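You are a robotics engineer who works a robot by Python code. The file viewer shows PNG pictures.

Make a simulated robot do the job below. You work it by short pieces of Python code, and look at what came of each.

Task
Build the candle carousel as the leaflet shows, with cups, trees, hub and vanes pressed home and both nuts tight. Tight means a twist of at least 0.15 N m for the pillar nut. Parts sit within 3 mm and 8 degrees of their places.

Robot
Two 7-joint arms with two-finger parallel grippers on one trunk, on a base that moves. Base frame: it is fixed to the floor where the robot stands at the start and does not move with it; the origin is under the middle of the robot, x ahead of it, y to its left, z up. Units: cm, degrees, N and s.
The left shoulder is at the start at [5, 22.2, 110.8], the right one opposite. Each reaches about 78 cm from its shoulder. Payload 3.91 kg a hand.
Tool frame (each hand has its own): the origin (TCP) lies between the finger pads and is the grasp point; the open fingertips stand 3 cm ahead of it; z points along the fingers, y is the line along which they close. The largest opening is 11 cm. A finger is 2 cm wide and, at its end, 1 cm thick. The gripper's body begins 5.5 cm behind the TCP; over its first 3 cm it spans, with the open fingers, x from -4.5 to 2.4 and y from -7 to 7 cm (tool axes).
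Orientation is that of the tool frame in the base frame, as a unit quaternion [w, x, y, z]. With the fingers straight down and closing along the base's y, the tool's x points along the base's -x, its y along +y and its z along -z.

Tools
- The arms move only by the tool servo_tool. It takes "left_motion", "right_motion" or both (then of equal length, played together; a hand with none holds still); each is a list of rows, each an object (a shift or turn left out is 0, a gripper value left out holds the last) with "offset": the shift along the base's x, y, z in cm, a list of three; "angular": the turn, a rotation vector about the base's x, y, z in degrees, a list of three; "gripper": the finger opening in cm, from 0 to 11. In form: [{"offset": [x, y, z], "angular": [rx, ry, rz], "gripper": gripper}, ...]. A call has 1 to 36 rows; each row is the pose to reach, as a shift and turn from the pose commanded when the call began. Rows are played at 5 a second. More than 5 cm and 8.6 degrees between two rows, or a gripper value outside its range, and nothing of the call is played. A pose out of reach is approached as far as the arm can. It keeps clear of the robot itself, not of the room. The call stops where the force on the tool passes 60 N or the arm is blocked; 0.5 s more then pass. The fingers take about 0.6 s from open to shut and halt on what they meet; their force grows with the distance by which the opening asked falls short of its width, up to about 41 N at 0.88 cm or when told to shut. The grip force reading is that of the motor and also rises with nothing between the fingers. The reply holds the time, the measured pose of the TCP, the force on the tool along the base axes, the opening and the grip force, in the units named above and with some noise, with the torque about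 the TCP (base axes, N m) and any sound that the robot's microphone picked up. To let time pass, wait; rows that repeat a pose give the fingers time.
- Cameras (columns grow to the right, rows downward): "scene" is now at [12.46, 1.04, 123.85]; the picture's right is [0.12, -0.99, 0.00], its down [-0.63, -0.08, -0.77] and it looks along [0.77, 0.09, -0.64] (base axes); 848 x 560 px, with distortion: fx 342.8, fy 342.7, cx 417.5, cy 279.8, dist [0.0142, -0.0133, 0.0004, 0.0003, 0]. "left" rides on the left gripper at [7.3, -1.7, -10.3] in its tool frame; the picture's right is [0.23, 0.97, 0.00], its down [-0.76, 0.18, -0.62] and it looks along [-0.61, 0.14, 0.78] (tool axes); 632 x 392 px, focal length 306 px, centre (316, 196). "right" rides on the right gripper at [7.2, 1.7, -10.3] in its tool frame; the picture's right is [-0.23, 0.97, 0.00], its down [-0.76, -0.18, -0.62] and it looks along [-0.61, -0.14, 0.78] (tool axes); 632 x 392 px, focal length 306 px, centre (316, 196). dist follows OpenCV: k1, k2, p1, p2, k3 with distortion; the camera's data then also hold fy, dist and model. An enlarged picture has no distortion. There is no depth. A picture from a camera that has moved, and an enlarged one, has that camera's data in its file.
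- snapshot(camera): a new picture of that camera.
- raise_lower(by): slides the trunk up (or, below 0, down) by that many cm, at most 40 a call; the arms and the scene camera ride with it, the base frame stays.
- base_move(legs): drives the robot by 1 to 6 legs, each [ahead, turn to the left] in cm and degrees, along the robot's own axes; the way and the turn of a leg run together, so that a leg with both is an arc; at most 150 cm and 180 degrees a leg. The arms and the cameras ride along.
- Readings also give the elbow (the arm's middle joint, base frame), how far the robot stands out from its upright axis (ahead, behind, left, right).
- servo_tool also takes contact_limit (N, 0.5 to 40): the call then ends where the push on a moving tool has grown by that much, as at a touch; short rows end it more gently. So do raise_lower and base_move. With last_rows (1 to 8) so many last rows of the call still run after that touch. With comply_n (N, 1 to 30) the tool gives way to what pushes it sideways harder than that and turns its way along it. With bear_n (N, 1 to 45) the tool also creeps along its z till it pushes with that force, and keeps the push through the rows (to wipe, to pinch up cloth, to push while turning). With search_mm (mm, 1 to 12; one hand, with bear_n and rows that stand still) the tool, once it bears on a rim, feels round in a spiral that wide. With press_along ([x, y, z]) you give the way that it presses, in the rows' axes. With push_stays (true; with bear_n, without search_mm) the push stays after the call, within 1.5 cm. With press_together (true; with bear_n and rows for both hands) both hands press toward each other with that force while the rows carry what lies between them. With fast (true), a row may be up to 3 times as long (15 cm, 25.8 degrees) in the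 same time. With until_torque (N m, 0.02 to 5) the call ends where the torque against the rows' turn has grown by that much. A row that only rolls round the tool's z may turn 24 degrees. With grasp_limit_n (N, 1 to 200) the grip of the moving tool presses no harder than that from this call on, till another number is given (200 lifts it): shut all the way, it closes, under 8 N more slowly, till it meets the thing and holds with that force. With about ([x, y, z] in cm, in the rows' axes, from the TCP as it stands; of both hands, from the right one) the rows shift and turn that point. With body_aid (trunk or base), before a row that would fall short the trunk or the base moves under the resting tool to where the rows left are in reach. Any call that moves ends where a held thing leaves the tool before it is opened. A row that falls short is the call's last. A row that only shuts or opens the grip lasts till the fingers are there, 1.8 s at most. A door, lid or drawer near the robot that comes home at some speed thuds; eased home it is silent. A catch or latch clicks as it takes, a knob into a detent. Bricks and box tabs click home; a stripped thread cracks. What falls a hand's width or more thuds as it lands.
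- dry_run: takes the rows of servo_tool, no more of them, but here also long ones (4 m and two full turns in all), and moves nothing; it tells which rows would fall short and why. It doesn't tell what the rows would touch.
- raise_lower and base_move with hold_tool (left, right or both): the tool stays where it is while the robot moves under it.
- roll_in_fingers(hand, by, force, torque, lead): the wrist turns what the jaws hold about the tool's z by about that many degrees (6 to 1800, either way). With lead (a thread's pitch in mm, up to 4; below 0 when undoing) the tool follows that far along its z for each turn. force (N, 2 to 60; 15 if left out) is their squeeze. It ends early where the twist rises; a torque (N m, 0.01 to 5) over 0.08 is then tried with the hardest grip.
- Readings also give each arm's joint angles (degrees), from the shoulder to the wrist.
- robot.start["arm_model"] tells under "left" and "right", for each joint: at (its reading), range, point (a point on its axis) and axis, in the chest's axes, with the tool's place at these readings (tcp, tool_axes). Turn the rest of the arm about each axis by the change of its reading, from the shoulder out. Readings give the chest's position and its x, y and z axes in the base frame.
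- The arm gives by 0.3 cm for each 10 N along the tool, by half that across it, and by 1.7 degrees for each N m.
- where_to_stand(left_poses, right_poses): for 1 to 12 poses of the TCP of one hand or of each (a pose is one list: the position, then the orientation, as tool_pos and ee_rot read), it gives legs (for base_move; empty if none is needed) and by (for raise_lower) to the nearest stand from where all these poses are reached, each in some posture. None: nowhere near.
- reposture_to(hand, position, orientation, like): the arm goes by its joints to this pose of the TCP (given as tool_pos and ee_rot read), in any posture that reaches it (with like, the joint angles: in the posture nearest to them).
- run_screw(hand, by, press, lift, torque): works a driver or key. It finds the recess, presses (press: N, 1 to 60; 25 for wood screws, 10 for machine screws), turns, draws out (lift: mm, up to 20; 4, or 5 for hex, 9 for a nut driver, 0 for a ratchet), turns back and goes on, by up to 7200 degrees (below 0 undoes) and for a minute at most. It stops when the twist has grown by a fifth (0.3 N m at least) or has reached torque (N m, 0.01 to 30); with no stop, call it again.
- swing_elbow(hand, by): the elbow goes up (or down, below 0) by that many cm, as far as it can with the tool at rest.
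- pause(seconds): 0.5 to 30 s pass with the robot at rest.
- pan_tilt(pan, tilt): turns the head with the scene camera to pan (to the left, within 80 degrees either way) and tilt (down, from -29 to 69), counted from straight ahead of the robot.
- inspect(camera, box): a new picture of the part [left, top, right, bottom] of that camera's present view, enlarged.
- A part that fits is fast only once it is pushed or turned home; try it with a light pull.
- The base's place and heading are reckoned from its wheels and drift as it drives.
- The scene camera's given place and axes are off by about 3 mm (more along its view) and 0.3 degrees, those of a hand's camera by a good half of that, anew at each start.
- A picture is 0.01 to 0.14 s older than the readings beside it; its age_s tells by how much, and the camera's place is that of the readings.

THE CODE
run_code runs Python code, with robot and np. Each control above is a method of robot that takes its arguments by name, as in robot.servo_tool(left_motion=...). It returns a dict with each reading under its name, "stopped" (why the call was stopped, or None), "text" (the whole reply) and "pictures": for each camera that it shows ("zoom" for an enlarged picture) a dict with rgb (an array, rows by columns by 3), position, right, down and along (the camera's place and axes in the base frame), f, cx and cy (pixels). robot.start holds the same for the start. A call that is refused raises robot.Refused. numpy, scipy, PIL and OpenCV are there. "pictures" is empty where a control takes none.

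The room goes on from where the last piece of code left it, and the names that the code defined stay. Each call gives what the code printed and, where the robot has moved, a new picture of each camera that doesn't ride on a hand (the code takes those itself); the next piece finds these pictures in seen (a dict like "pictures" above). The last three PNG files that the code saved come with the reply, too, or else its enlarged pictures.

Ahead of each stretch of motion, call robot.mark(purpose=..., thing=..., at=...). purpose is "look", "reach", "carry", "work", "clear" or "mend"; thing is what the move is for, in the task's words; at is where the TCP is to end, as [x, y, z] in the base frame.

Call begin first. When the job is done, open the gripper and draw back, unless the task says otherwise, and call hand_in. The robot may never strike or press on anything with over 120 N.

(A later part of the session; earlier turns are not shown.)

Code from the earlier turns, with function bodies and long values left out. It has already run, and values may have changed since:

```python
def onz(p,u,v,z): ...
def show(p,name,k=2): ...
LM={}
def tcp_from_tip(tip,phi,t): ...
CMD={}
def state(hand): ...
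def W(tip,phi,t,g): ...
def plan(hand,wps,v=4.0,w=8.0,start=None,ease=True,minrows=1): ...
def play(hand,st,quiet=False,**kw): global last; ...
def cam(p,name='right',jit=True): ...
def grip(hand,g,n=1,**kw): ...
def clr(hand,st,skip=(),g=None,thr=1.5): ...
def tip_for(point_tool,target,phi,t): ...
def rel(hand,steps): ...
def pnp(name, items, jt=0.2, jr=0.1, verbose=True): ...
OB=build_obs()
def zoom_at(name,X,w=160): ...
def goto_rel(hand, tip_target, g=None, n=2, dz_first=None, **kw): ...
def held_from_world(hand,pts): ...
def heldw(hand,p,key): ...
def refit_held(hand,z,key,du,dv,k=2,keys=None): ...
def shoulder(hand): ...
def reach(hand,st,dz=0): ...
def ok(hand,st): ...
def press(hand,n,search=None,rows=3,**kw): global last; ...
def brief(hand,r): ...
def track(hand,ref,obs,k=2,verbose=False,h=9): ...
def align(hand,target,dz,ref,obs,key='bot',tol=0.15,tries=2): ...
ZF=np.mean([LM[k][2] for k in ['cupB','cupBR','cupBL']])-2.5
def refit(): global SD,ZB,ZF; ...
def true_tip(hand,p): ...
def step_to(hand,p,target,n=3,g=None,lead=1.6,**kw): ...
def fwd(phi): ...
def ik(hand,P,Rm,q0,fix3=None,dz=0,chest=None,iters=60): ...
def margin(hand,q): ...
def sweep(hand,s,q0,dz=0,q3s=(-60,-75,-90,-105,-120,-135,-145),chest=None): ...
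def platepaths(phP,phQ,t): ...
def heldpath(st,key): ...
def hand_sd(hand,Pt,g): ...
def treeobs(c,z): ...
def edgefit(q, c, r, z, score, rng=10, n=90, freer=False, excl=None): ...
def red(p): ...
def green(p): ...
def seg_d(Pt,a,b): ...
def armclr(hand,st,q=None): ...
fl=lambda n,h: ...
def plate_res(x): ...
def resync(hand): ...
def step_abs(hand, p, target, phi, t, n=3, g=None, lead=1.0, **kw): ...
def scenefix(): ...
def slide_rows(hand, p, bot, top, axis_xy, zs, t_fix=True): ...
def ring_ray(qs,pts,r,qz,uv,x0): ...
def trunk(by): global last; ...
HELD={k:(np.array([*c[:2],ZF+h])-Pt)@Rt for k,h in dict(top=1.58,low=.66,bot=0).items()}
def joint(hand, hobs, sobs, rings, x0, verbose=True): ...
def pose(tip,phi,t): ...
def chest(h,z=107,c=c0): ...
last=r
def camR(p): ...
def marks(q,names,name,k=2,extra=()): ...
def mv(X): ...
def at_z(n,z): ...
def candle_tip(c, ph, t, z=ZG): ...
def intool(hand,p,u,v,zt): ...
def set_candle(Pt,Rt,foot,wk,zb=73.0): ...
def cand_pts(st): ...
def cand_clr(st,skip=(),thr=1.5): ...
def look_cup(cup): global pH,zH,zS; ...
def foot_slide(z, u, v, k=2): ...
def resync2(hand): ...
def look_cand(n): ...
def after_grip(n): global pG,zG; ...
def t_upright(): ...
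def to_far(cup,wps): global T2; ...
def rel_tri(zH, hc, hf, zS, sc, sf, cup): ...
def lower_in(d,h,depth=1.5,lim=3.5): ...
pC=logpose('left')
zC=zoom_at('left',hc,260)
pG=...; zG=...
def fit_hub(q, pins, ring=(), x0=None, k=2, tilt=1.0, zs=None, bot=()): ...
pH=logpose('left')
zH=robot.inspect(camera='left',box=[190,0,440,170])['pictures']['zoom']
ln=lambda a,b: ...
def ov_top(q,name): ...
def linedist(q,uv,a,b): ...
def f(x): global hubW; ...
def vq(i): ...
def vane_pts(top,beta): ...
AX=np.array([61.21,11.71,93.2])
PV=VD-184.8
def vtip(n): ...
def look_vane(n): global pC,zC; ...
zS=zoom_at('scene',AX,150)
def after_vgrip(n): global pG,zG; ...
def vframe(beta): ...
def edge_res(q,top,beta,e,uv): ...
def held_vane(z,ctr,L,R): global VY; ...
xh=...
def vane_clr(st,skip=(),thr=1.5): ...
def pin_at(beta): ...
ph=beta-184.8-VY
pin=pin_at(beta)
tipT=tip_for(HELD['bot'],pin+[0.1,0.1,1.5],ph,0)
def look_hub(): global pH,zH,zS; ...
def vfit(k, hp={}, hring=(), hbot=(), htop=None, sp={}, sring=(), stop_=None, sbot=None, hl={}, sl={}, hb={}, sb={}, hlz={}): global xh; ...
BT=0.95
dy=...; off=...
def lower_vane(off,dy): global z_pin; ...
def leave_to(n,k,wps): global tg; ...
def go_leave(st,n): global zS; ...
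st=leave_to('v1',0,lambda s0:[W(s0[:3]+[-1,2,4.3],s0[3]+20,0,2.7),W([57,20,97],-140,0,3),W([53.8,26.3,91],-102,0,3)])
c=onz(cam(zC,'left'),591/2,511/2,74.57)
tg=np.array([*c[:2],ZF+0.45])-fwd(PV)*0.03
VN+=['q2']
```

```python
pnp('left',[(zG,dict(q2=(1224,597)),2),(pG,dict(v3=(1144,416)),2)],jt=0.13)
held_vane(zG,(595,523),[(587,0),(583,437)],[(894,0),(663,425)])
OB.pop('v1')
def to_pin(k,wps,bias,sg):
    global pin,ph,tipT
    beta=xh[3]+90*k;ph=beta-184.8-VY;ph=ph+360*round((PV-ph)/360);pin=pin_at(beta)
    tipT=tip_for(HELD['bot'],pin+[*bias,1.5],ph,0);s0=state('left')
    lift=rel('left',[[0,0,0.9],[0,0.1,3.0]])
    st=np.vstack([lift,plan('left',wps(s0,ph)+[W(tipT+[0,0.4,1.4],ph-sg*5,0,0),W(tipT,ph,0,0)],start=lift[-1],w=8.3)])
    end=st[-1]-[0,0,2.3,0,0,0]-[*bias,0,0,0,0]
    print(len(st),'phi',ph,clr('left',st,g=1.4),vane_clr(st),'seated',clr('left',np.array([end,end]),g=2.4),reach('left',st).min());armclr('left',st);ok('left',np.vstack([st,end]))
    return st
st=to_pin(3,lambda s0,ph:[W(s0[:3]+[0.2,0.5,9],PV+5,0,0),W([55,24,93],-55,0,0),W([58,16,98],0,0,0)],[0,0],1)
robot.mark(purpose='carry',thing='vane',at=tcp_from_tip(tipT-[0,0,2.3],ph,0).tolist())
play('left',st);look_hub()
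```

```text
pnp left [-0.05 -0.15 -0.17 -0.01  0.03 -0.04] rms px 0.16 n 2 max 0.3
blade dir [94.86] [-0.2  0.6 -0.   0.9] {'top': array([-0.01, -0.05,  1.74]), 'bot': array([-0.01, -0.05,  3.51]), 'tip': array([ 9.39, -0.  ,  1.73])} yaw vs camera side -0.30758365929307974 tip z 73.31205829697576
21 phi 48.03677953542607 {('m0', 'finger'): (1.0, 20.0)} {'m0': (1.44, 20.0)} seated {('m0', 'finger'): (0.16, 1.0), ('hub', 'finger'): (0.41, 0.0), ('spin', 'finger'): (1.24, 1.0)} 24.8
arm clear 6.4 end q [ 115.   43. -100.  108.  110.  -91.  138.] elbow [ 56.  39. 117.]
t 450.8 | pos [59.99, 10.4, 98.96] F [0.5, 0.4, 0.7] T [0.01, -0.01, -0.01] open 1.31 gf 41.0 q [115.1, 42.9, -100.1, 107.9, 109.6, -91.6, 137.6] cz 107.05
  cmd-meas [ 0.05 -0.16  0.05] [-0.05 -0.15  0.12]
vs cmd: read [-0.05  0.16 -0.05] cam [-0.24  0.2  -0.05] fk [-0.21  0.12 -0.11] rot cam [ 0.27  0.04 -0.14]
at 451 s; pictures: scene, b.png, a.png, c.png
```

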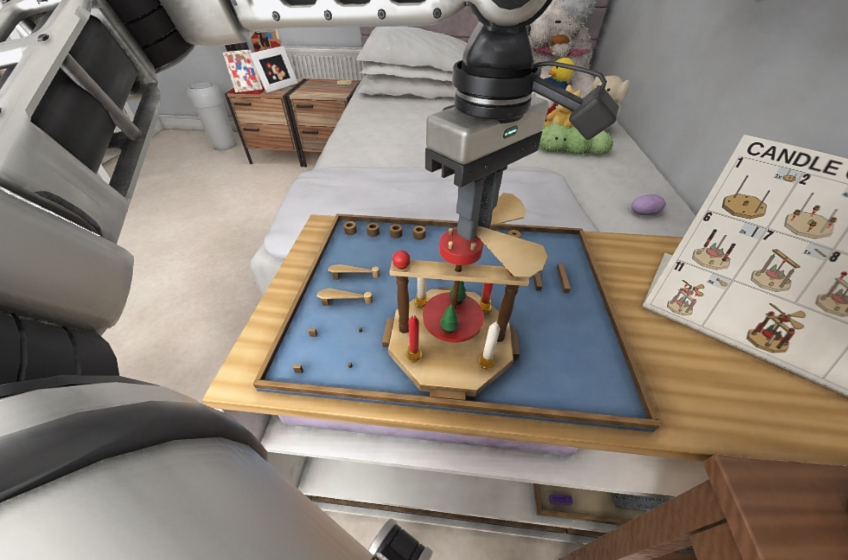

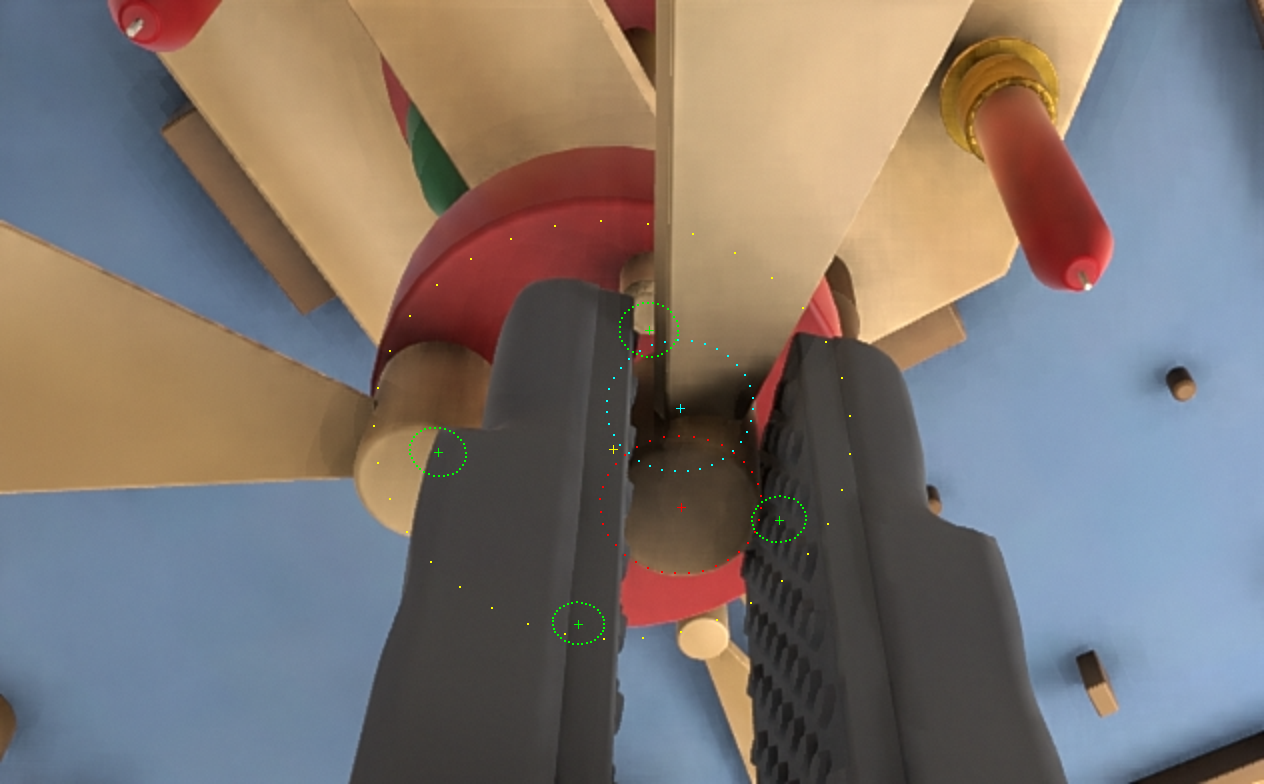

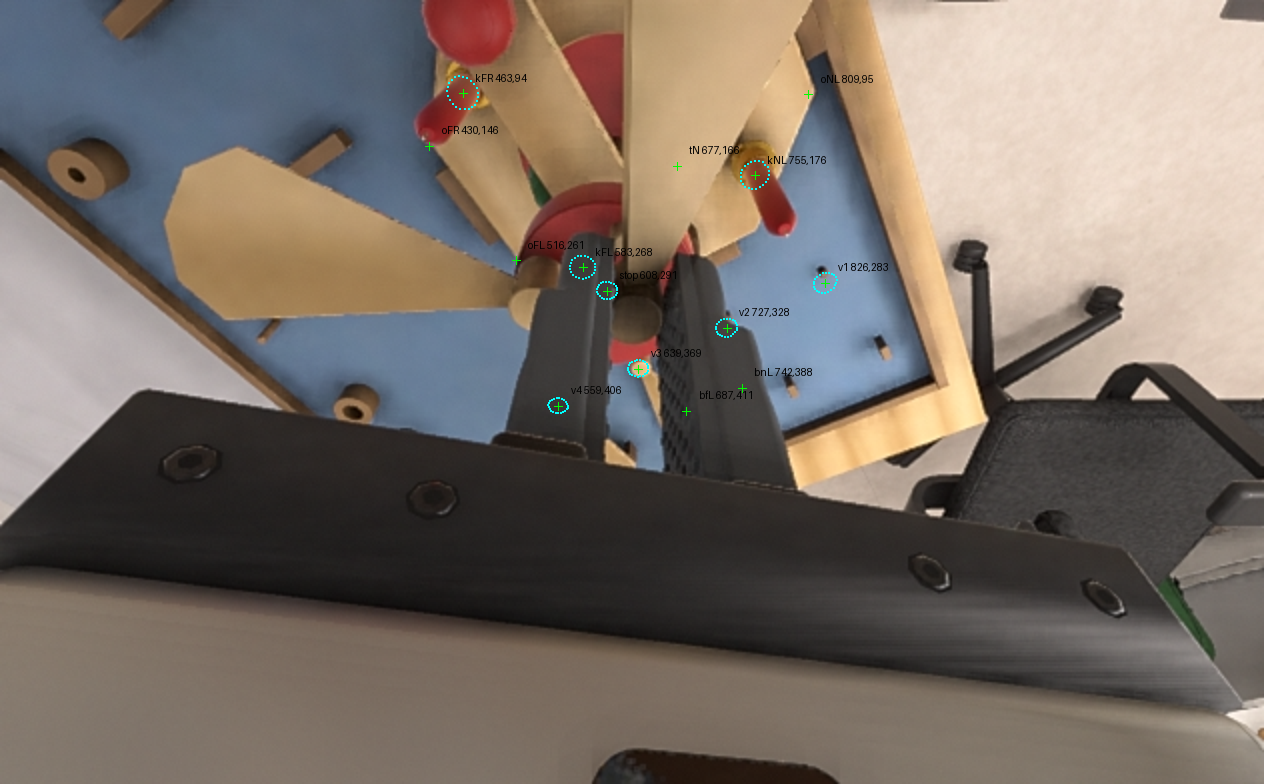

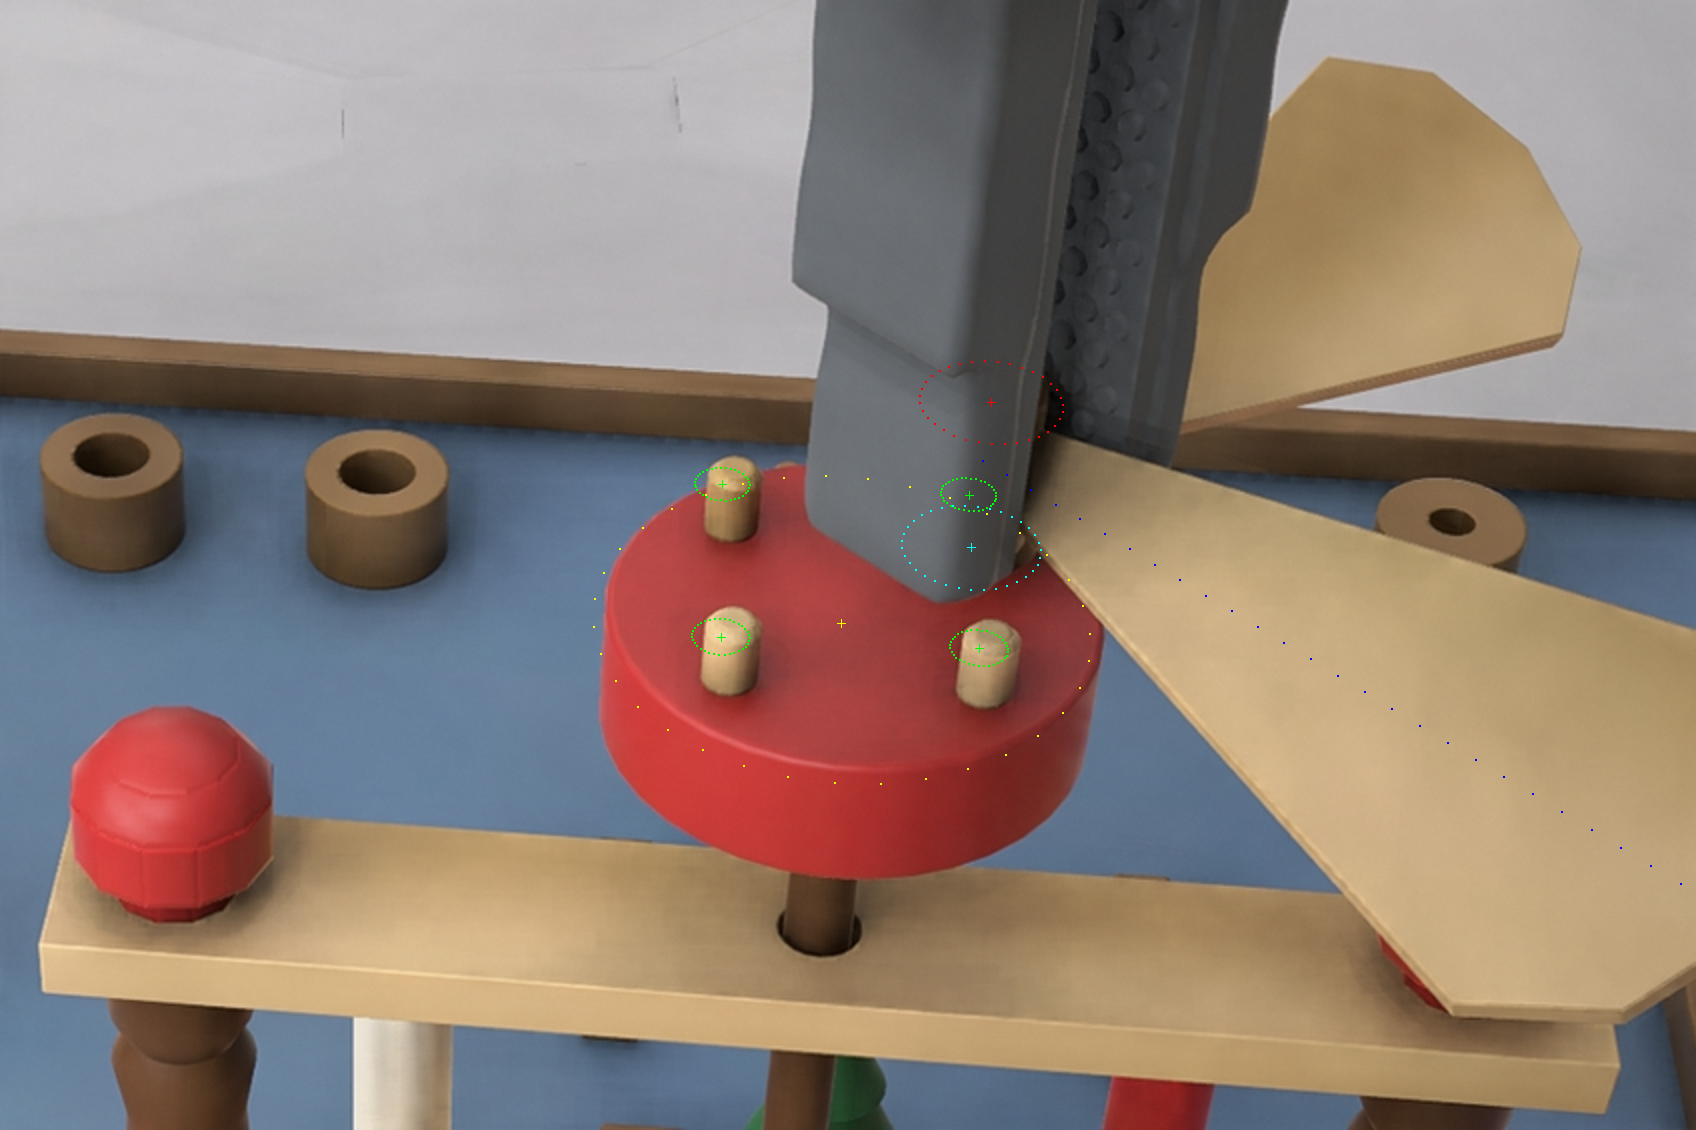

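```python
off,dy=vfit(3,hp={3:(651,308)},hring=[(655,203),(560,201),(480,228),(420,280),(630,626),(690,615),(740,598)],hbot=[(655,150),(570,148),(490,178)],htop=(686,511),hb={0:(420,480)},
 sp={1:(734,468),2:(732,619),3:(991,631)},sring=[(604,610),(645,700),(745,750),(860,769),(980,754),(1070,695)],
 hl=dict(hold=(76,174),g4=(353,410)),hlz=dict(v3=(703,638),kNL=(1008,121)),sl=dict(bnL=(40,943),bnR=(1619,1066),g3=(111,455),g4=(377,471)))
# check vane 0's direction in this view
q=cam(zH,'left');t0=pin_at(xh[3])+[0,0,xh[2]-94+BT];qf=cam(pH,'left')
tipw=onz(qf,164/2,224/2,t0[2]-0.58);a=tipw-t0;print('vane 0 dir',np.degrees(np.arctan2(a[1],a[0]))-xh[3],np.hypot(*a[:2]))
```

```text
jh [ 0.19  0.22 -0.03 -0.09  0.08 -0.05] js [-0.    0.04 -0.07  0.    0.05 -0.02] dt [-0.    0.04 -0.04] hub [ 61.32  11.66  94.07 -37.87]
res [-1.   1.  -0.1 -0.2 -0.5  0.5 -0.6  0.8  1.6  0.6 -0.1  0.2  0.4 -0.5
 -0.1 -0.6  0.6 -0.9 -0.6 -0.9  0.1  3.1  0.9 -0.1 -0.2 -1.7 -0.3 -0.1
  1.2 -1.2 -0.5  1.4 -1.  -1.   0.2 -0.3 -0.6 -0.6  0.  -0.5  0.1  0.1
  0.3  0.5]
boss bottom - pin top [-0.15  0.5   1.37] blade minus radial 0.2 axis lean [ 0.09 -0.04]
vane 0 dir 0.27206565212115663 9.390696701378483
at 451 s; pictures: b.png, c.png
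```

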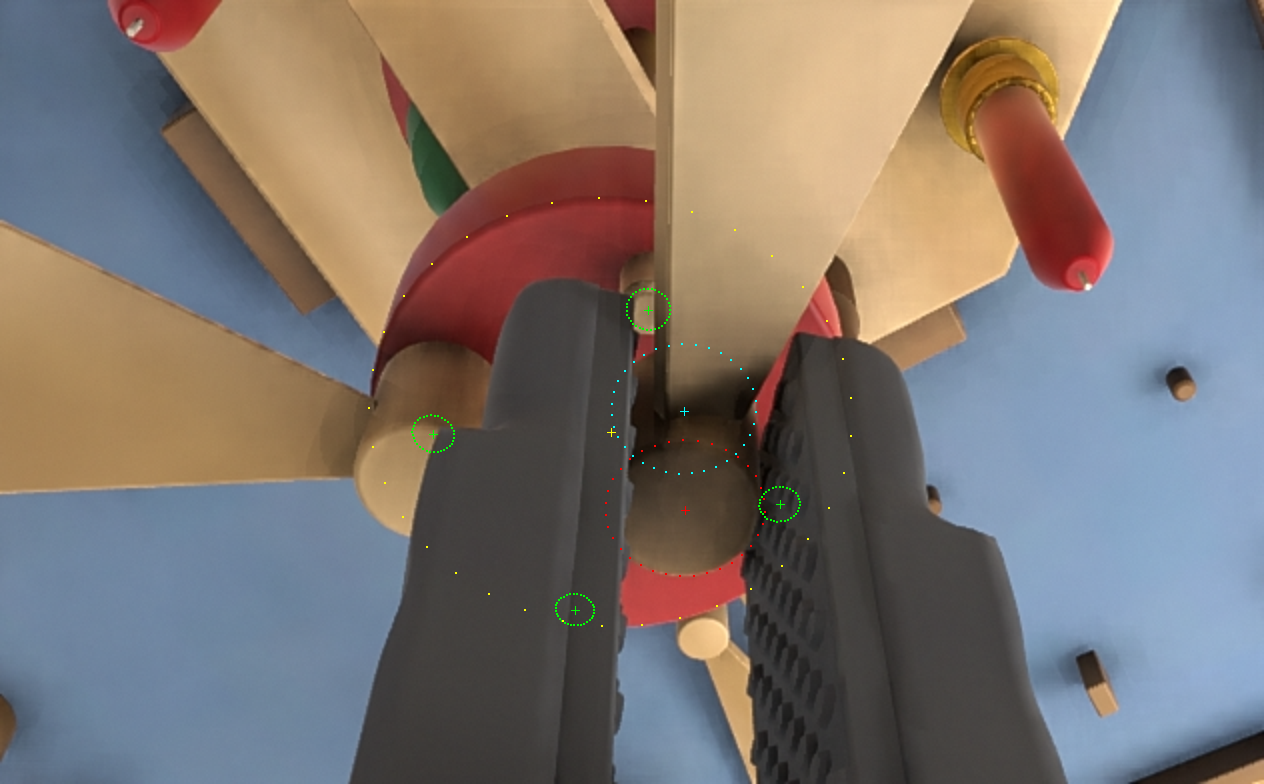

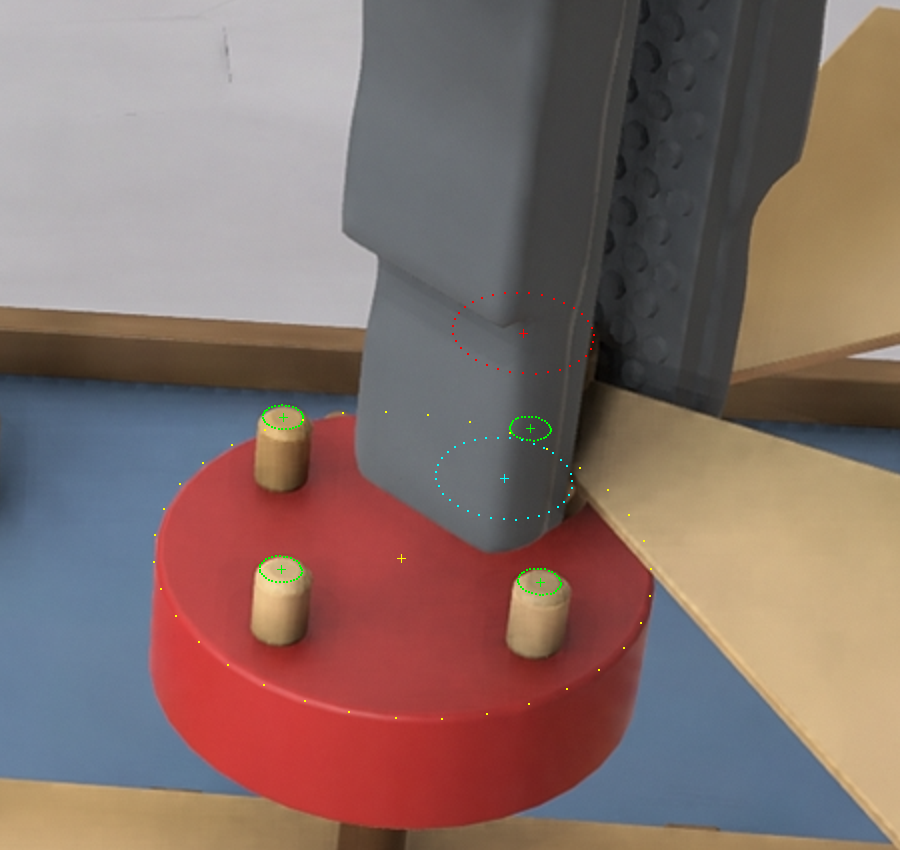

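```python
lower_vane(off,dy)
```

```text
t 452.4 | pos [60.13, 9.82, 96.76] F [-0.9, -0.9, 0.1] T [-0.06, 0.02, 0.02] open 1.31 gf 41.0 q [113.1, 42.2, -102.1, 108.3, 107.3, -88.4, 137.9] cz 107.31
  >> ['heard: snap']
  cmd-meas [ 0.07 -0.08  0.03] [-0.05 -0.15  0.07]
below pin top by 0.8298926617839584
vs cmd: read [-0.07  0.08 -0.03] cam [-0.01  0.18  0.04] fk [-0.14  0.07  0.03] rot cam [ 0.11  0.19 -0.08]
at 452 s; pictures: scene, b.png, a.png, c.png
```

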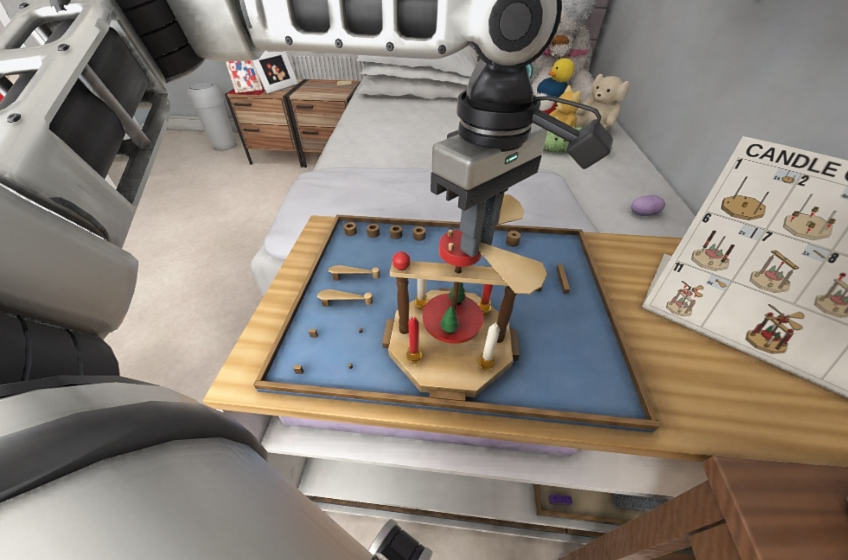

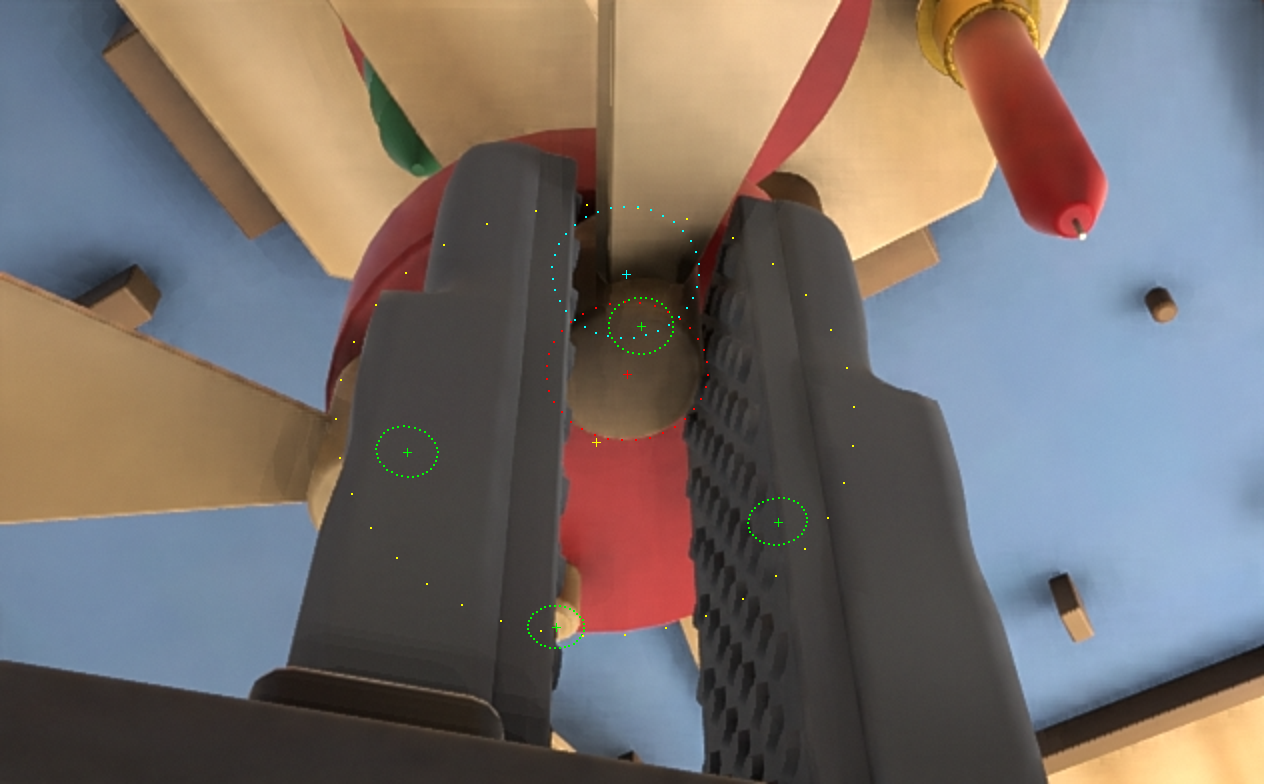

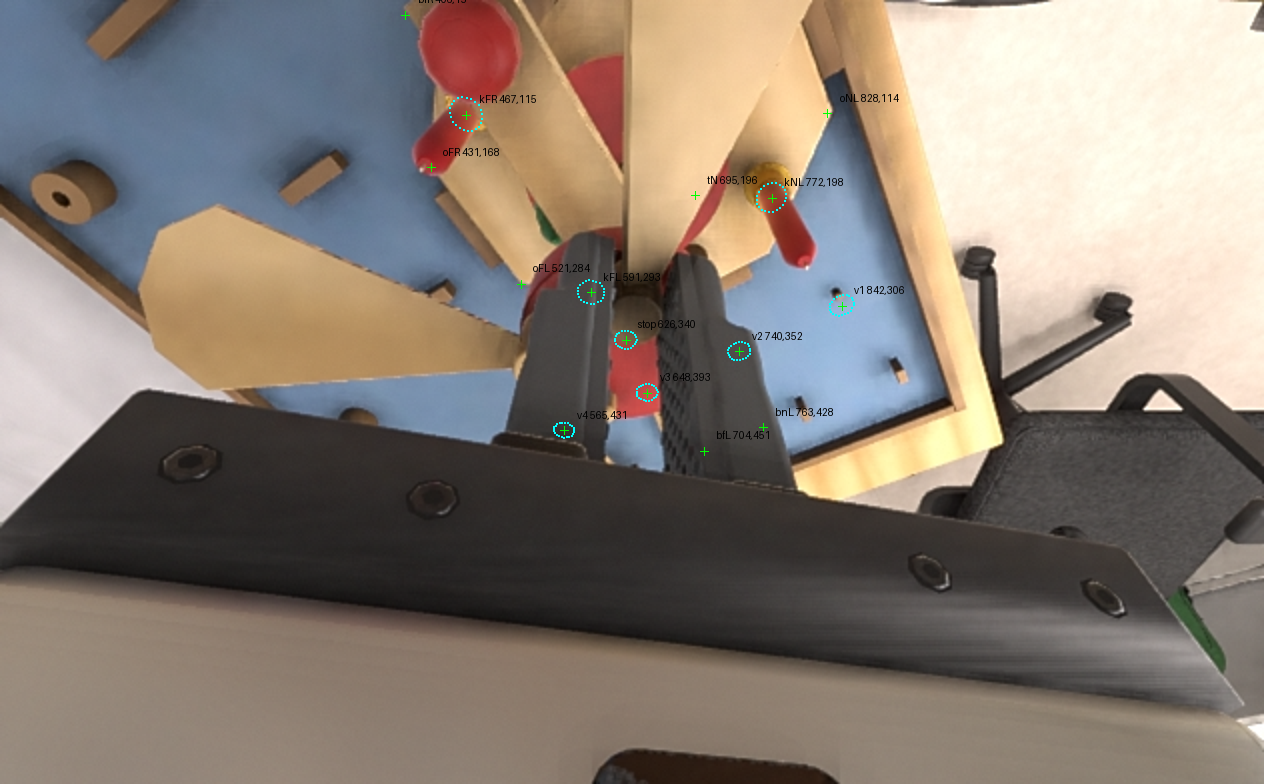

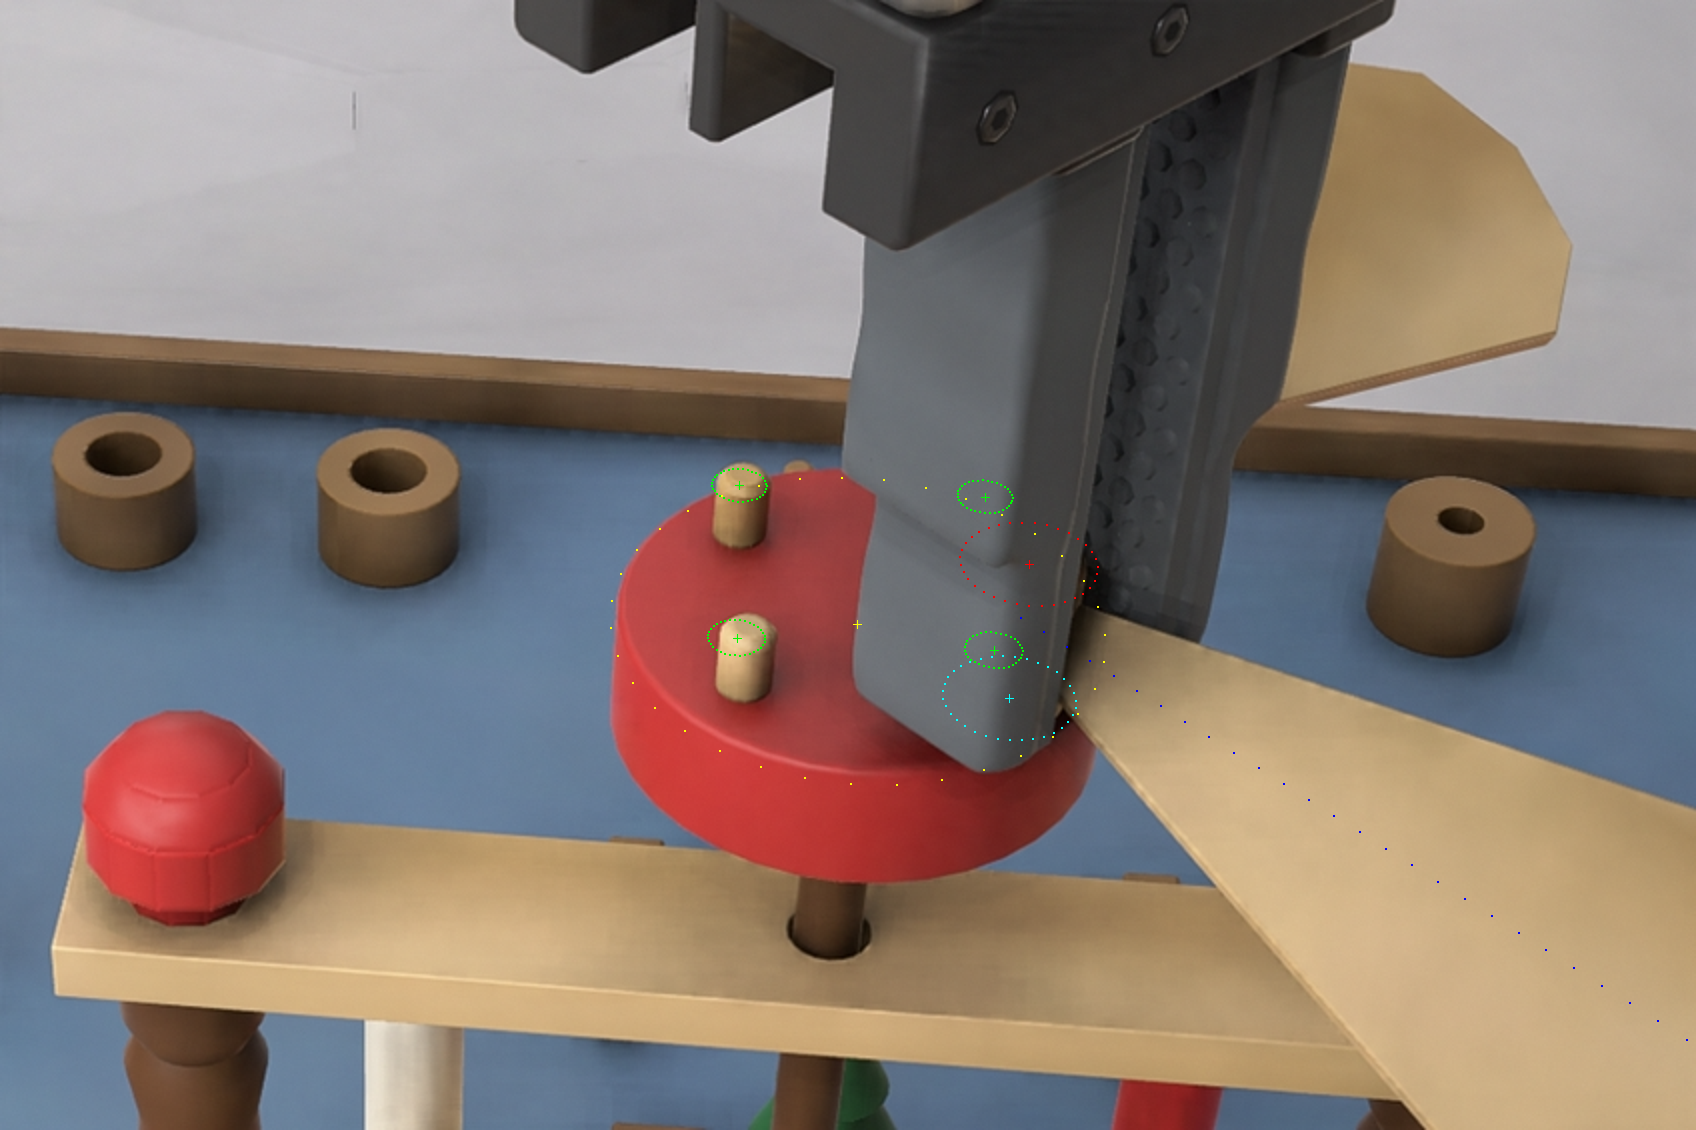

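```python
st=leave_to('v3',3,lambda s0:[W(s0[:3]+[0.8,2,4.3],s0[3]-20,0,2.7),W([64.5,21,97],-35,0,3),W([66.8,27.7,91],-76,0,3)])
go_leave(st,'v3')
```

```text
21 {('m3', 'finger'): (0.29, 0.0), ('m0', 'finger'): (0.47, 0.3), ('hub', 'finger'): (0.49, 0.0), ('v3', 'finger'): (0.65, 22.0), ('spin', 'finger'): (1.27, 0.0)} 37.7
arm clear 6.1 end q [  85.   67. -107.  102.   83.  -69.  -27.] elbow [ 51.  49. 106.]
t 457.6 | pos [66.86, 27.54, 78.7] F [-0.4, -0.4, 0.9] T [0.0, 0.03, 0.0] open 2.89 gf 0.0 q [88.9, 69.3, -106.3, 104.5, 85.1, -73.3, -27.2] cz 106.98
  cmd-meas [0.05 0.07 0.15] [ 0.    0.   -0.13]
vs cmd: read [-0.05 -0.07 -0.15] cam [-0.08  0.02  0.11] fk [-0.03  0.08 -0.1 ] rot cam [0.02 0.04 0.08]
at 458 s; pictures: scene, a.png, b.png, c.png
```

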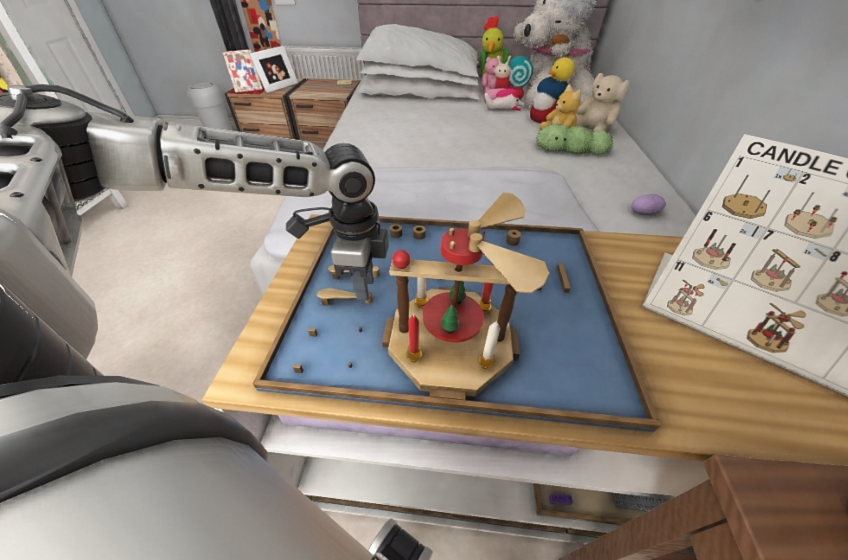

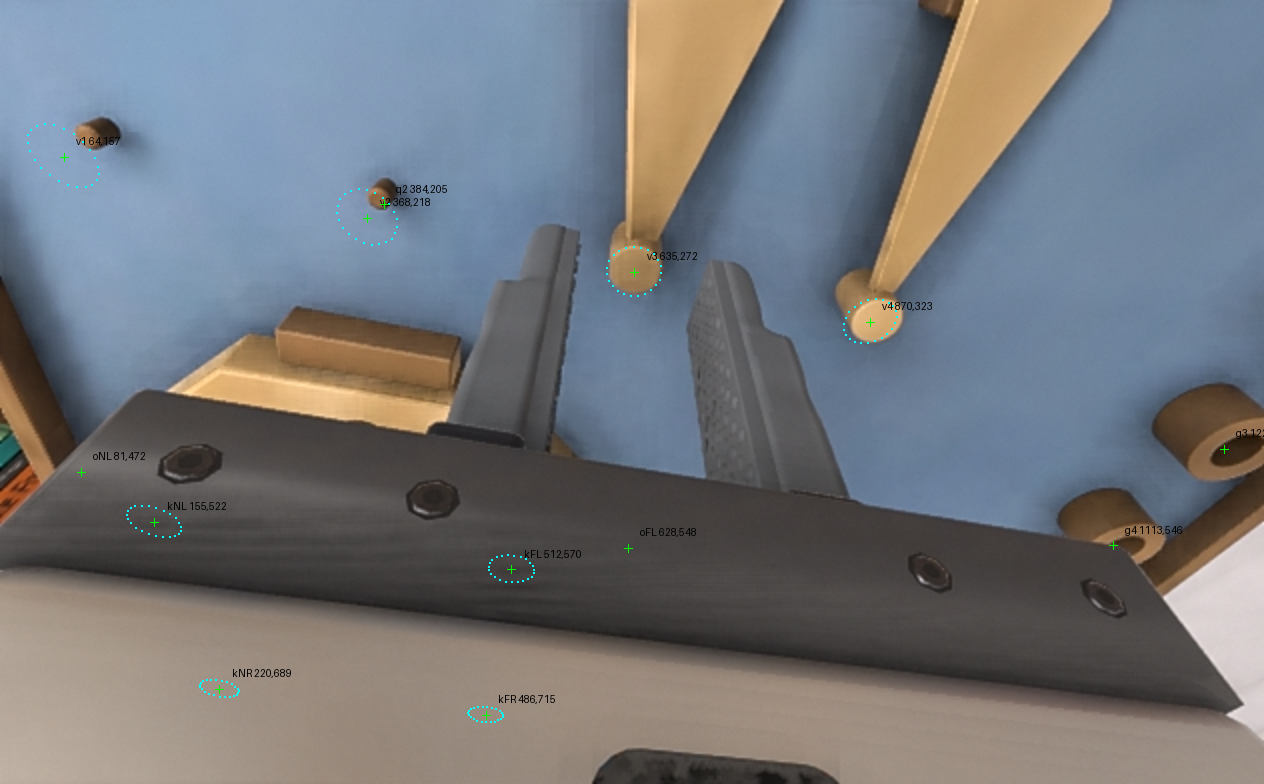

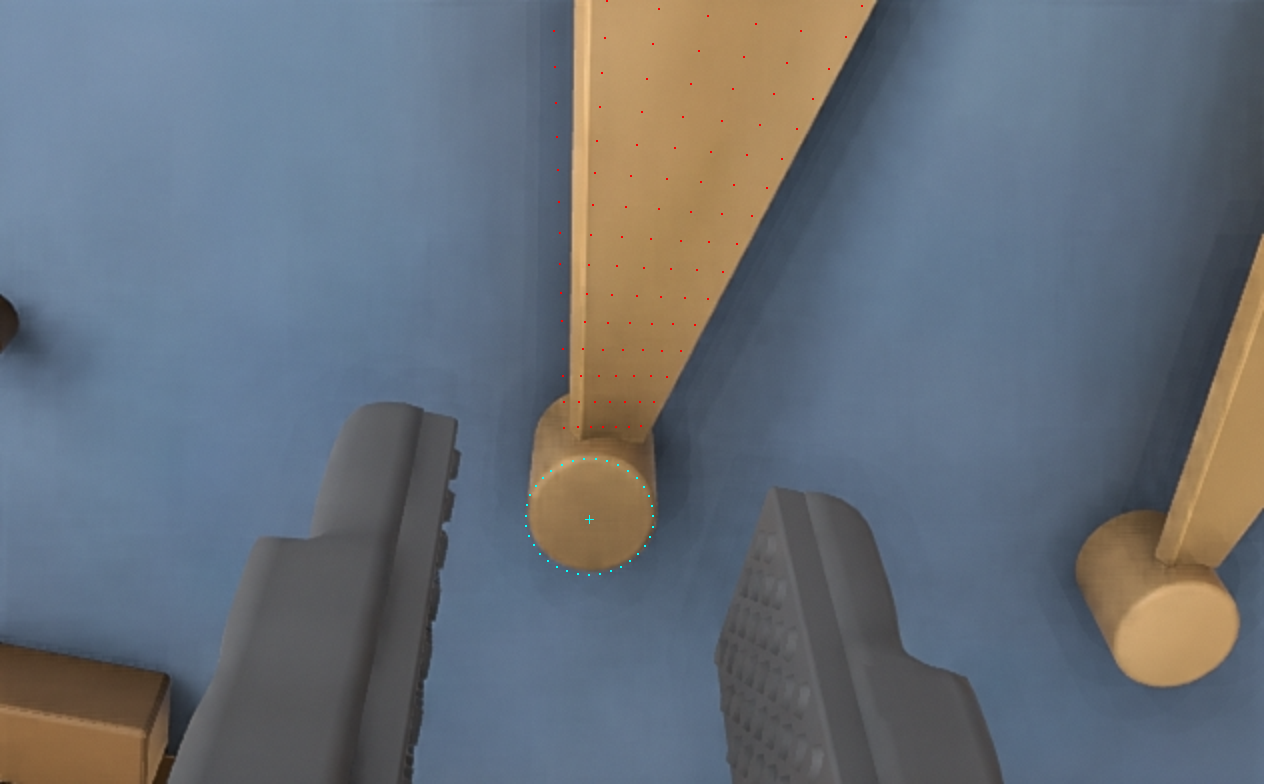

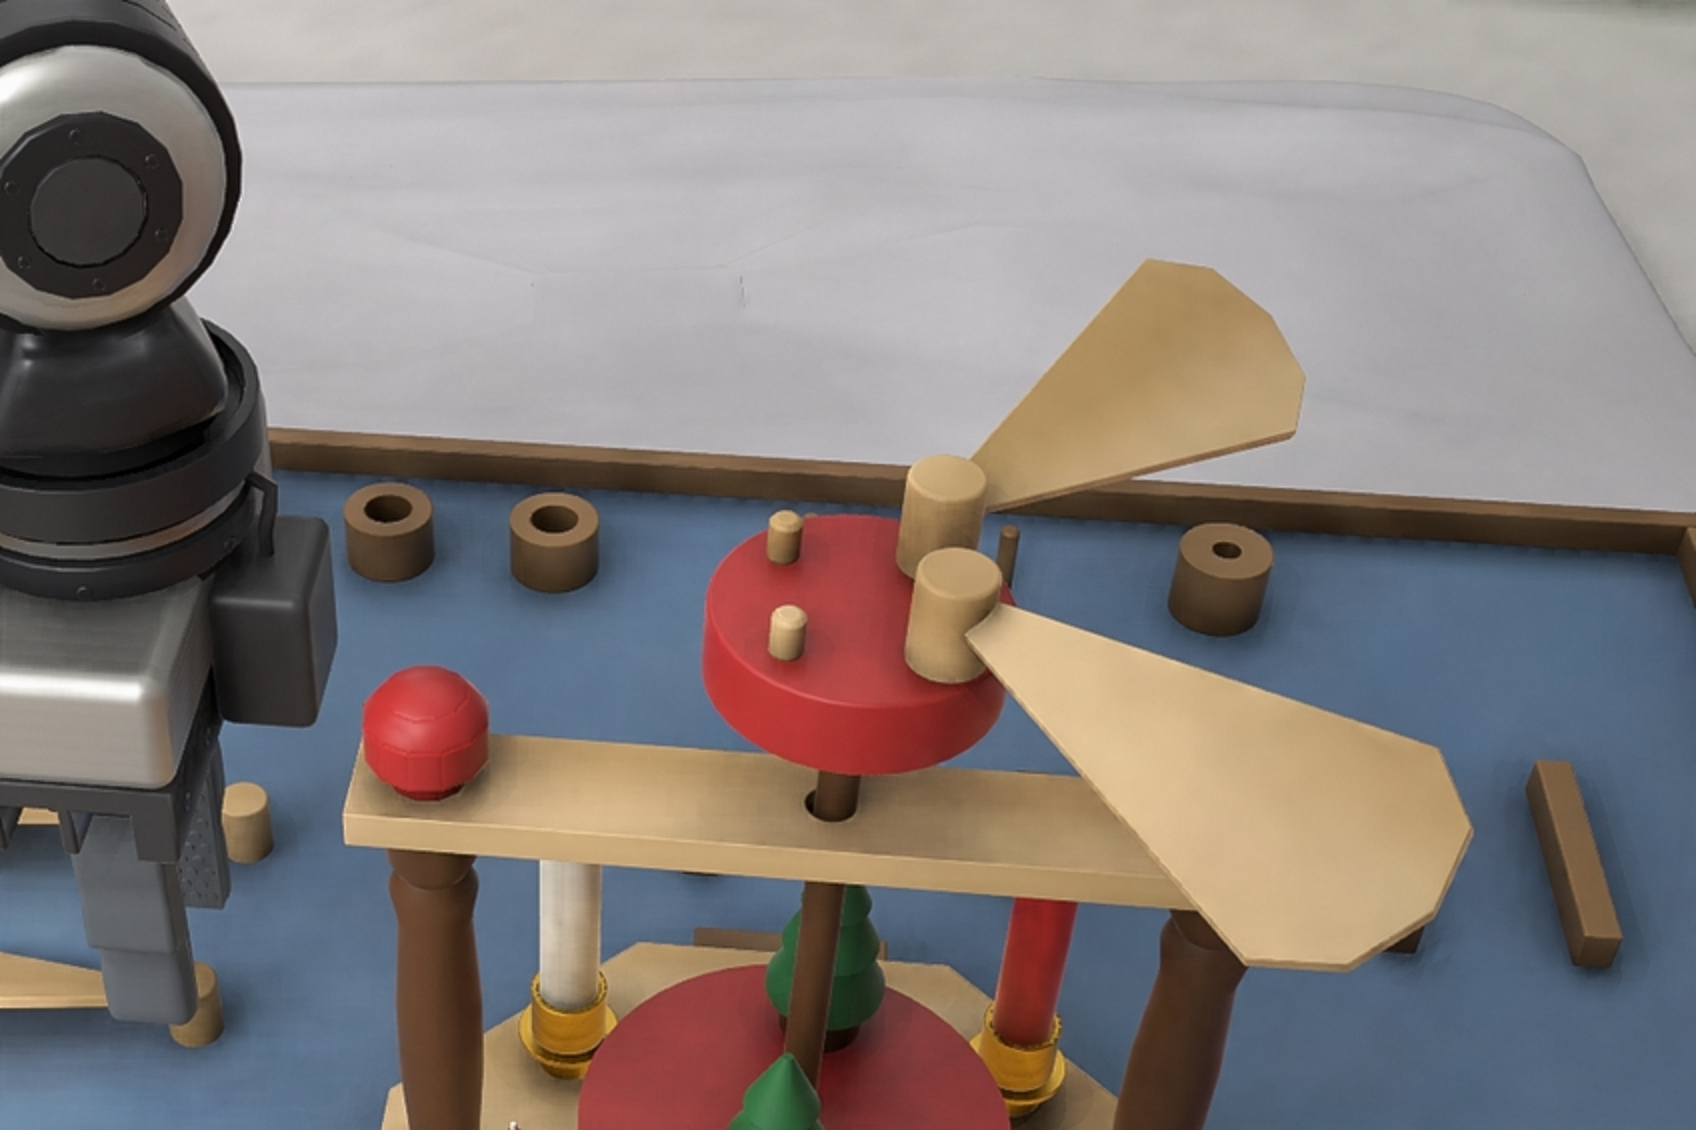

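```python
pnp('left',[(zC,dict(v3=(591,513),v4=(1177,635)),2),(pC,dict(q2=(378,200),g3=(1237,451)),2)],jt=0.13)
c=onz(cam(zC,'left'),591/2,513/2,74.57);print(c-LM['v3'],true_tip('left',zC)[0])
tg=np.array([*c[:2],ZF+0.45])+fwd(PV)*0.03
step_abs('left',zC,tg,PV,0,n=2,g=2.7,lead=1.5,contact_limit=4)
if not last['stopped']:
    grip('left',0,grasp_limit_n=200);after_vgrip('v3')
pnp('scene',[(zS,dict(bnL=(344,816),g3=(389,508),g4=(554,519),hold=(1227,549),oFL=(638,942),oFR=(949,965)),2)],jt=0.15)
qs=cam(zS,'scene');P=[onz(qs,946/2,478/2,95.02),onz(qs,785/2,517/2,94.07),onz(qs,789/2,613/2,94.07),onz(qs,959/2,572/2,95.02)]
cen=np.mean(P,0);print(cen,[round((np.degrees(np.arctan2(*(p-cen)[1::-1]))-90*i+180)%360-180,1) for i,p in enumerate(P)])
```

```text
pnp left [ 0.07 -0.24 -0.33 -0.01 -0.01 -0.03] rms px 0.35 n 4 max 0.61
[-0.01  0.01  0.04] [66.9  27.38 75.63]
t 459.0 | pos [66.81, 27.68, 76.48] F [0.2, 0.8, -0.1] T [-0.02, -0.01, 0.0] open 2.69 gf 0.0 q [85.9, 68.3, -107.1, 103.1, 83.4, -70.0, -27.6] cz 106.98
  cmd-meas [ 0.1  -0.01 -0.  ] [-0.08 -0.08  0.36]
t 459.5 | pos [66.85, 27.51, 76.41] F [1.6, -0.1, 0.3] T [-0.03, -0.05, 0.03] open 1.29 gf 40.7 q [85.9, 68.3, -107.1, 103.0, 83.4, -70.0, -27.6] cz 106.98
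  cmd-meas [0.06 0.16 0.07] [-0.08  0.08  0.36]
vs cmd: read [-0.06 -0.16 -0.07] cam [-0.09  0.02  0.17] fk [-0.06  0.12 -0.06] rot cam [-0.04 -0.08 -0.35]
pnp scene [ 0.09  0.06  0.07  0.11  0.23 -0.13] rms px 1.03 n 6 max 3.43
[61.39 11.49 94.54] [np.float64(-37.0), np.float64(-36.5), np.float64(-36.6), np.float64(-35.7)]
at 460 s; pictures: scene, a.png, b.png
```

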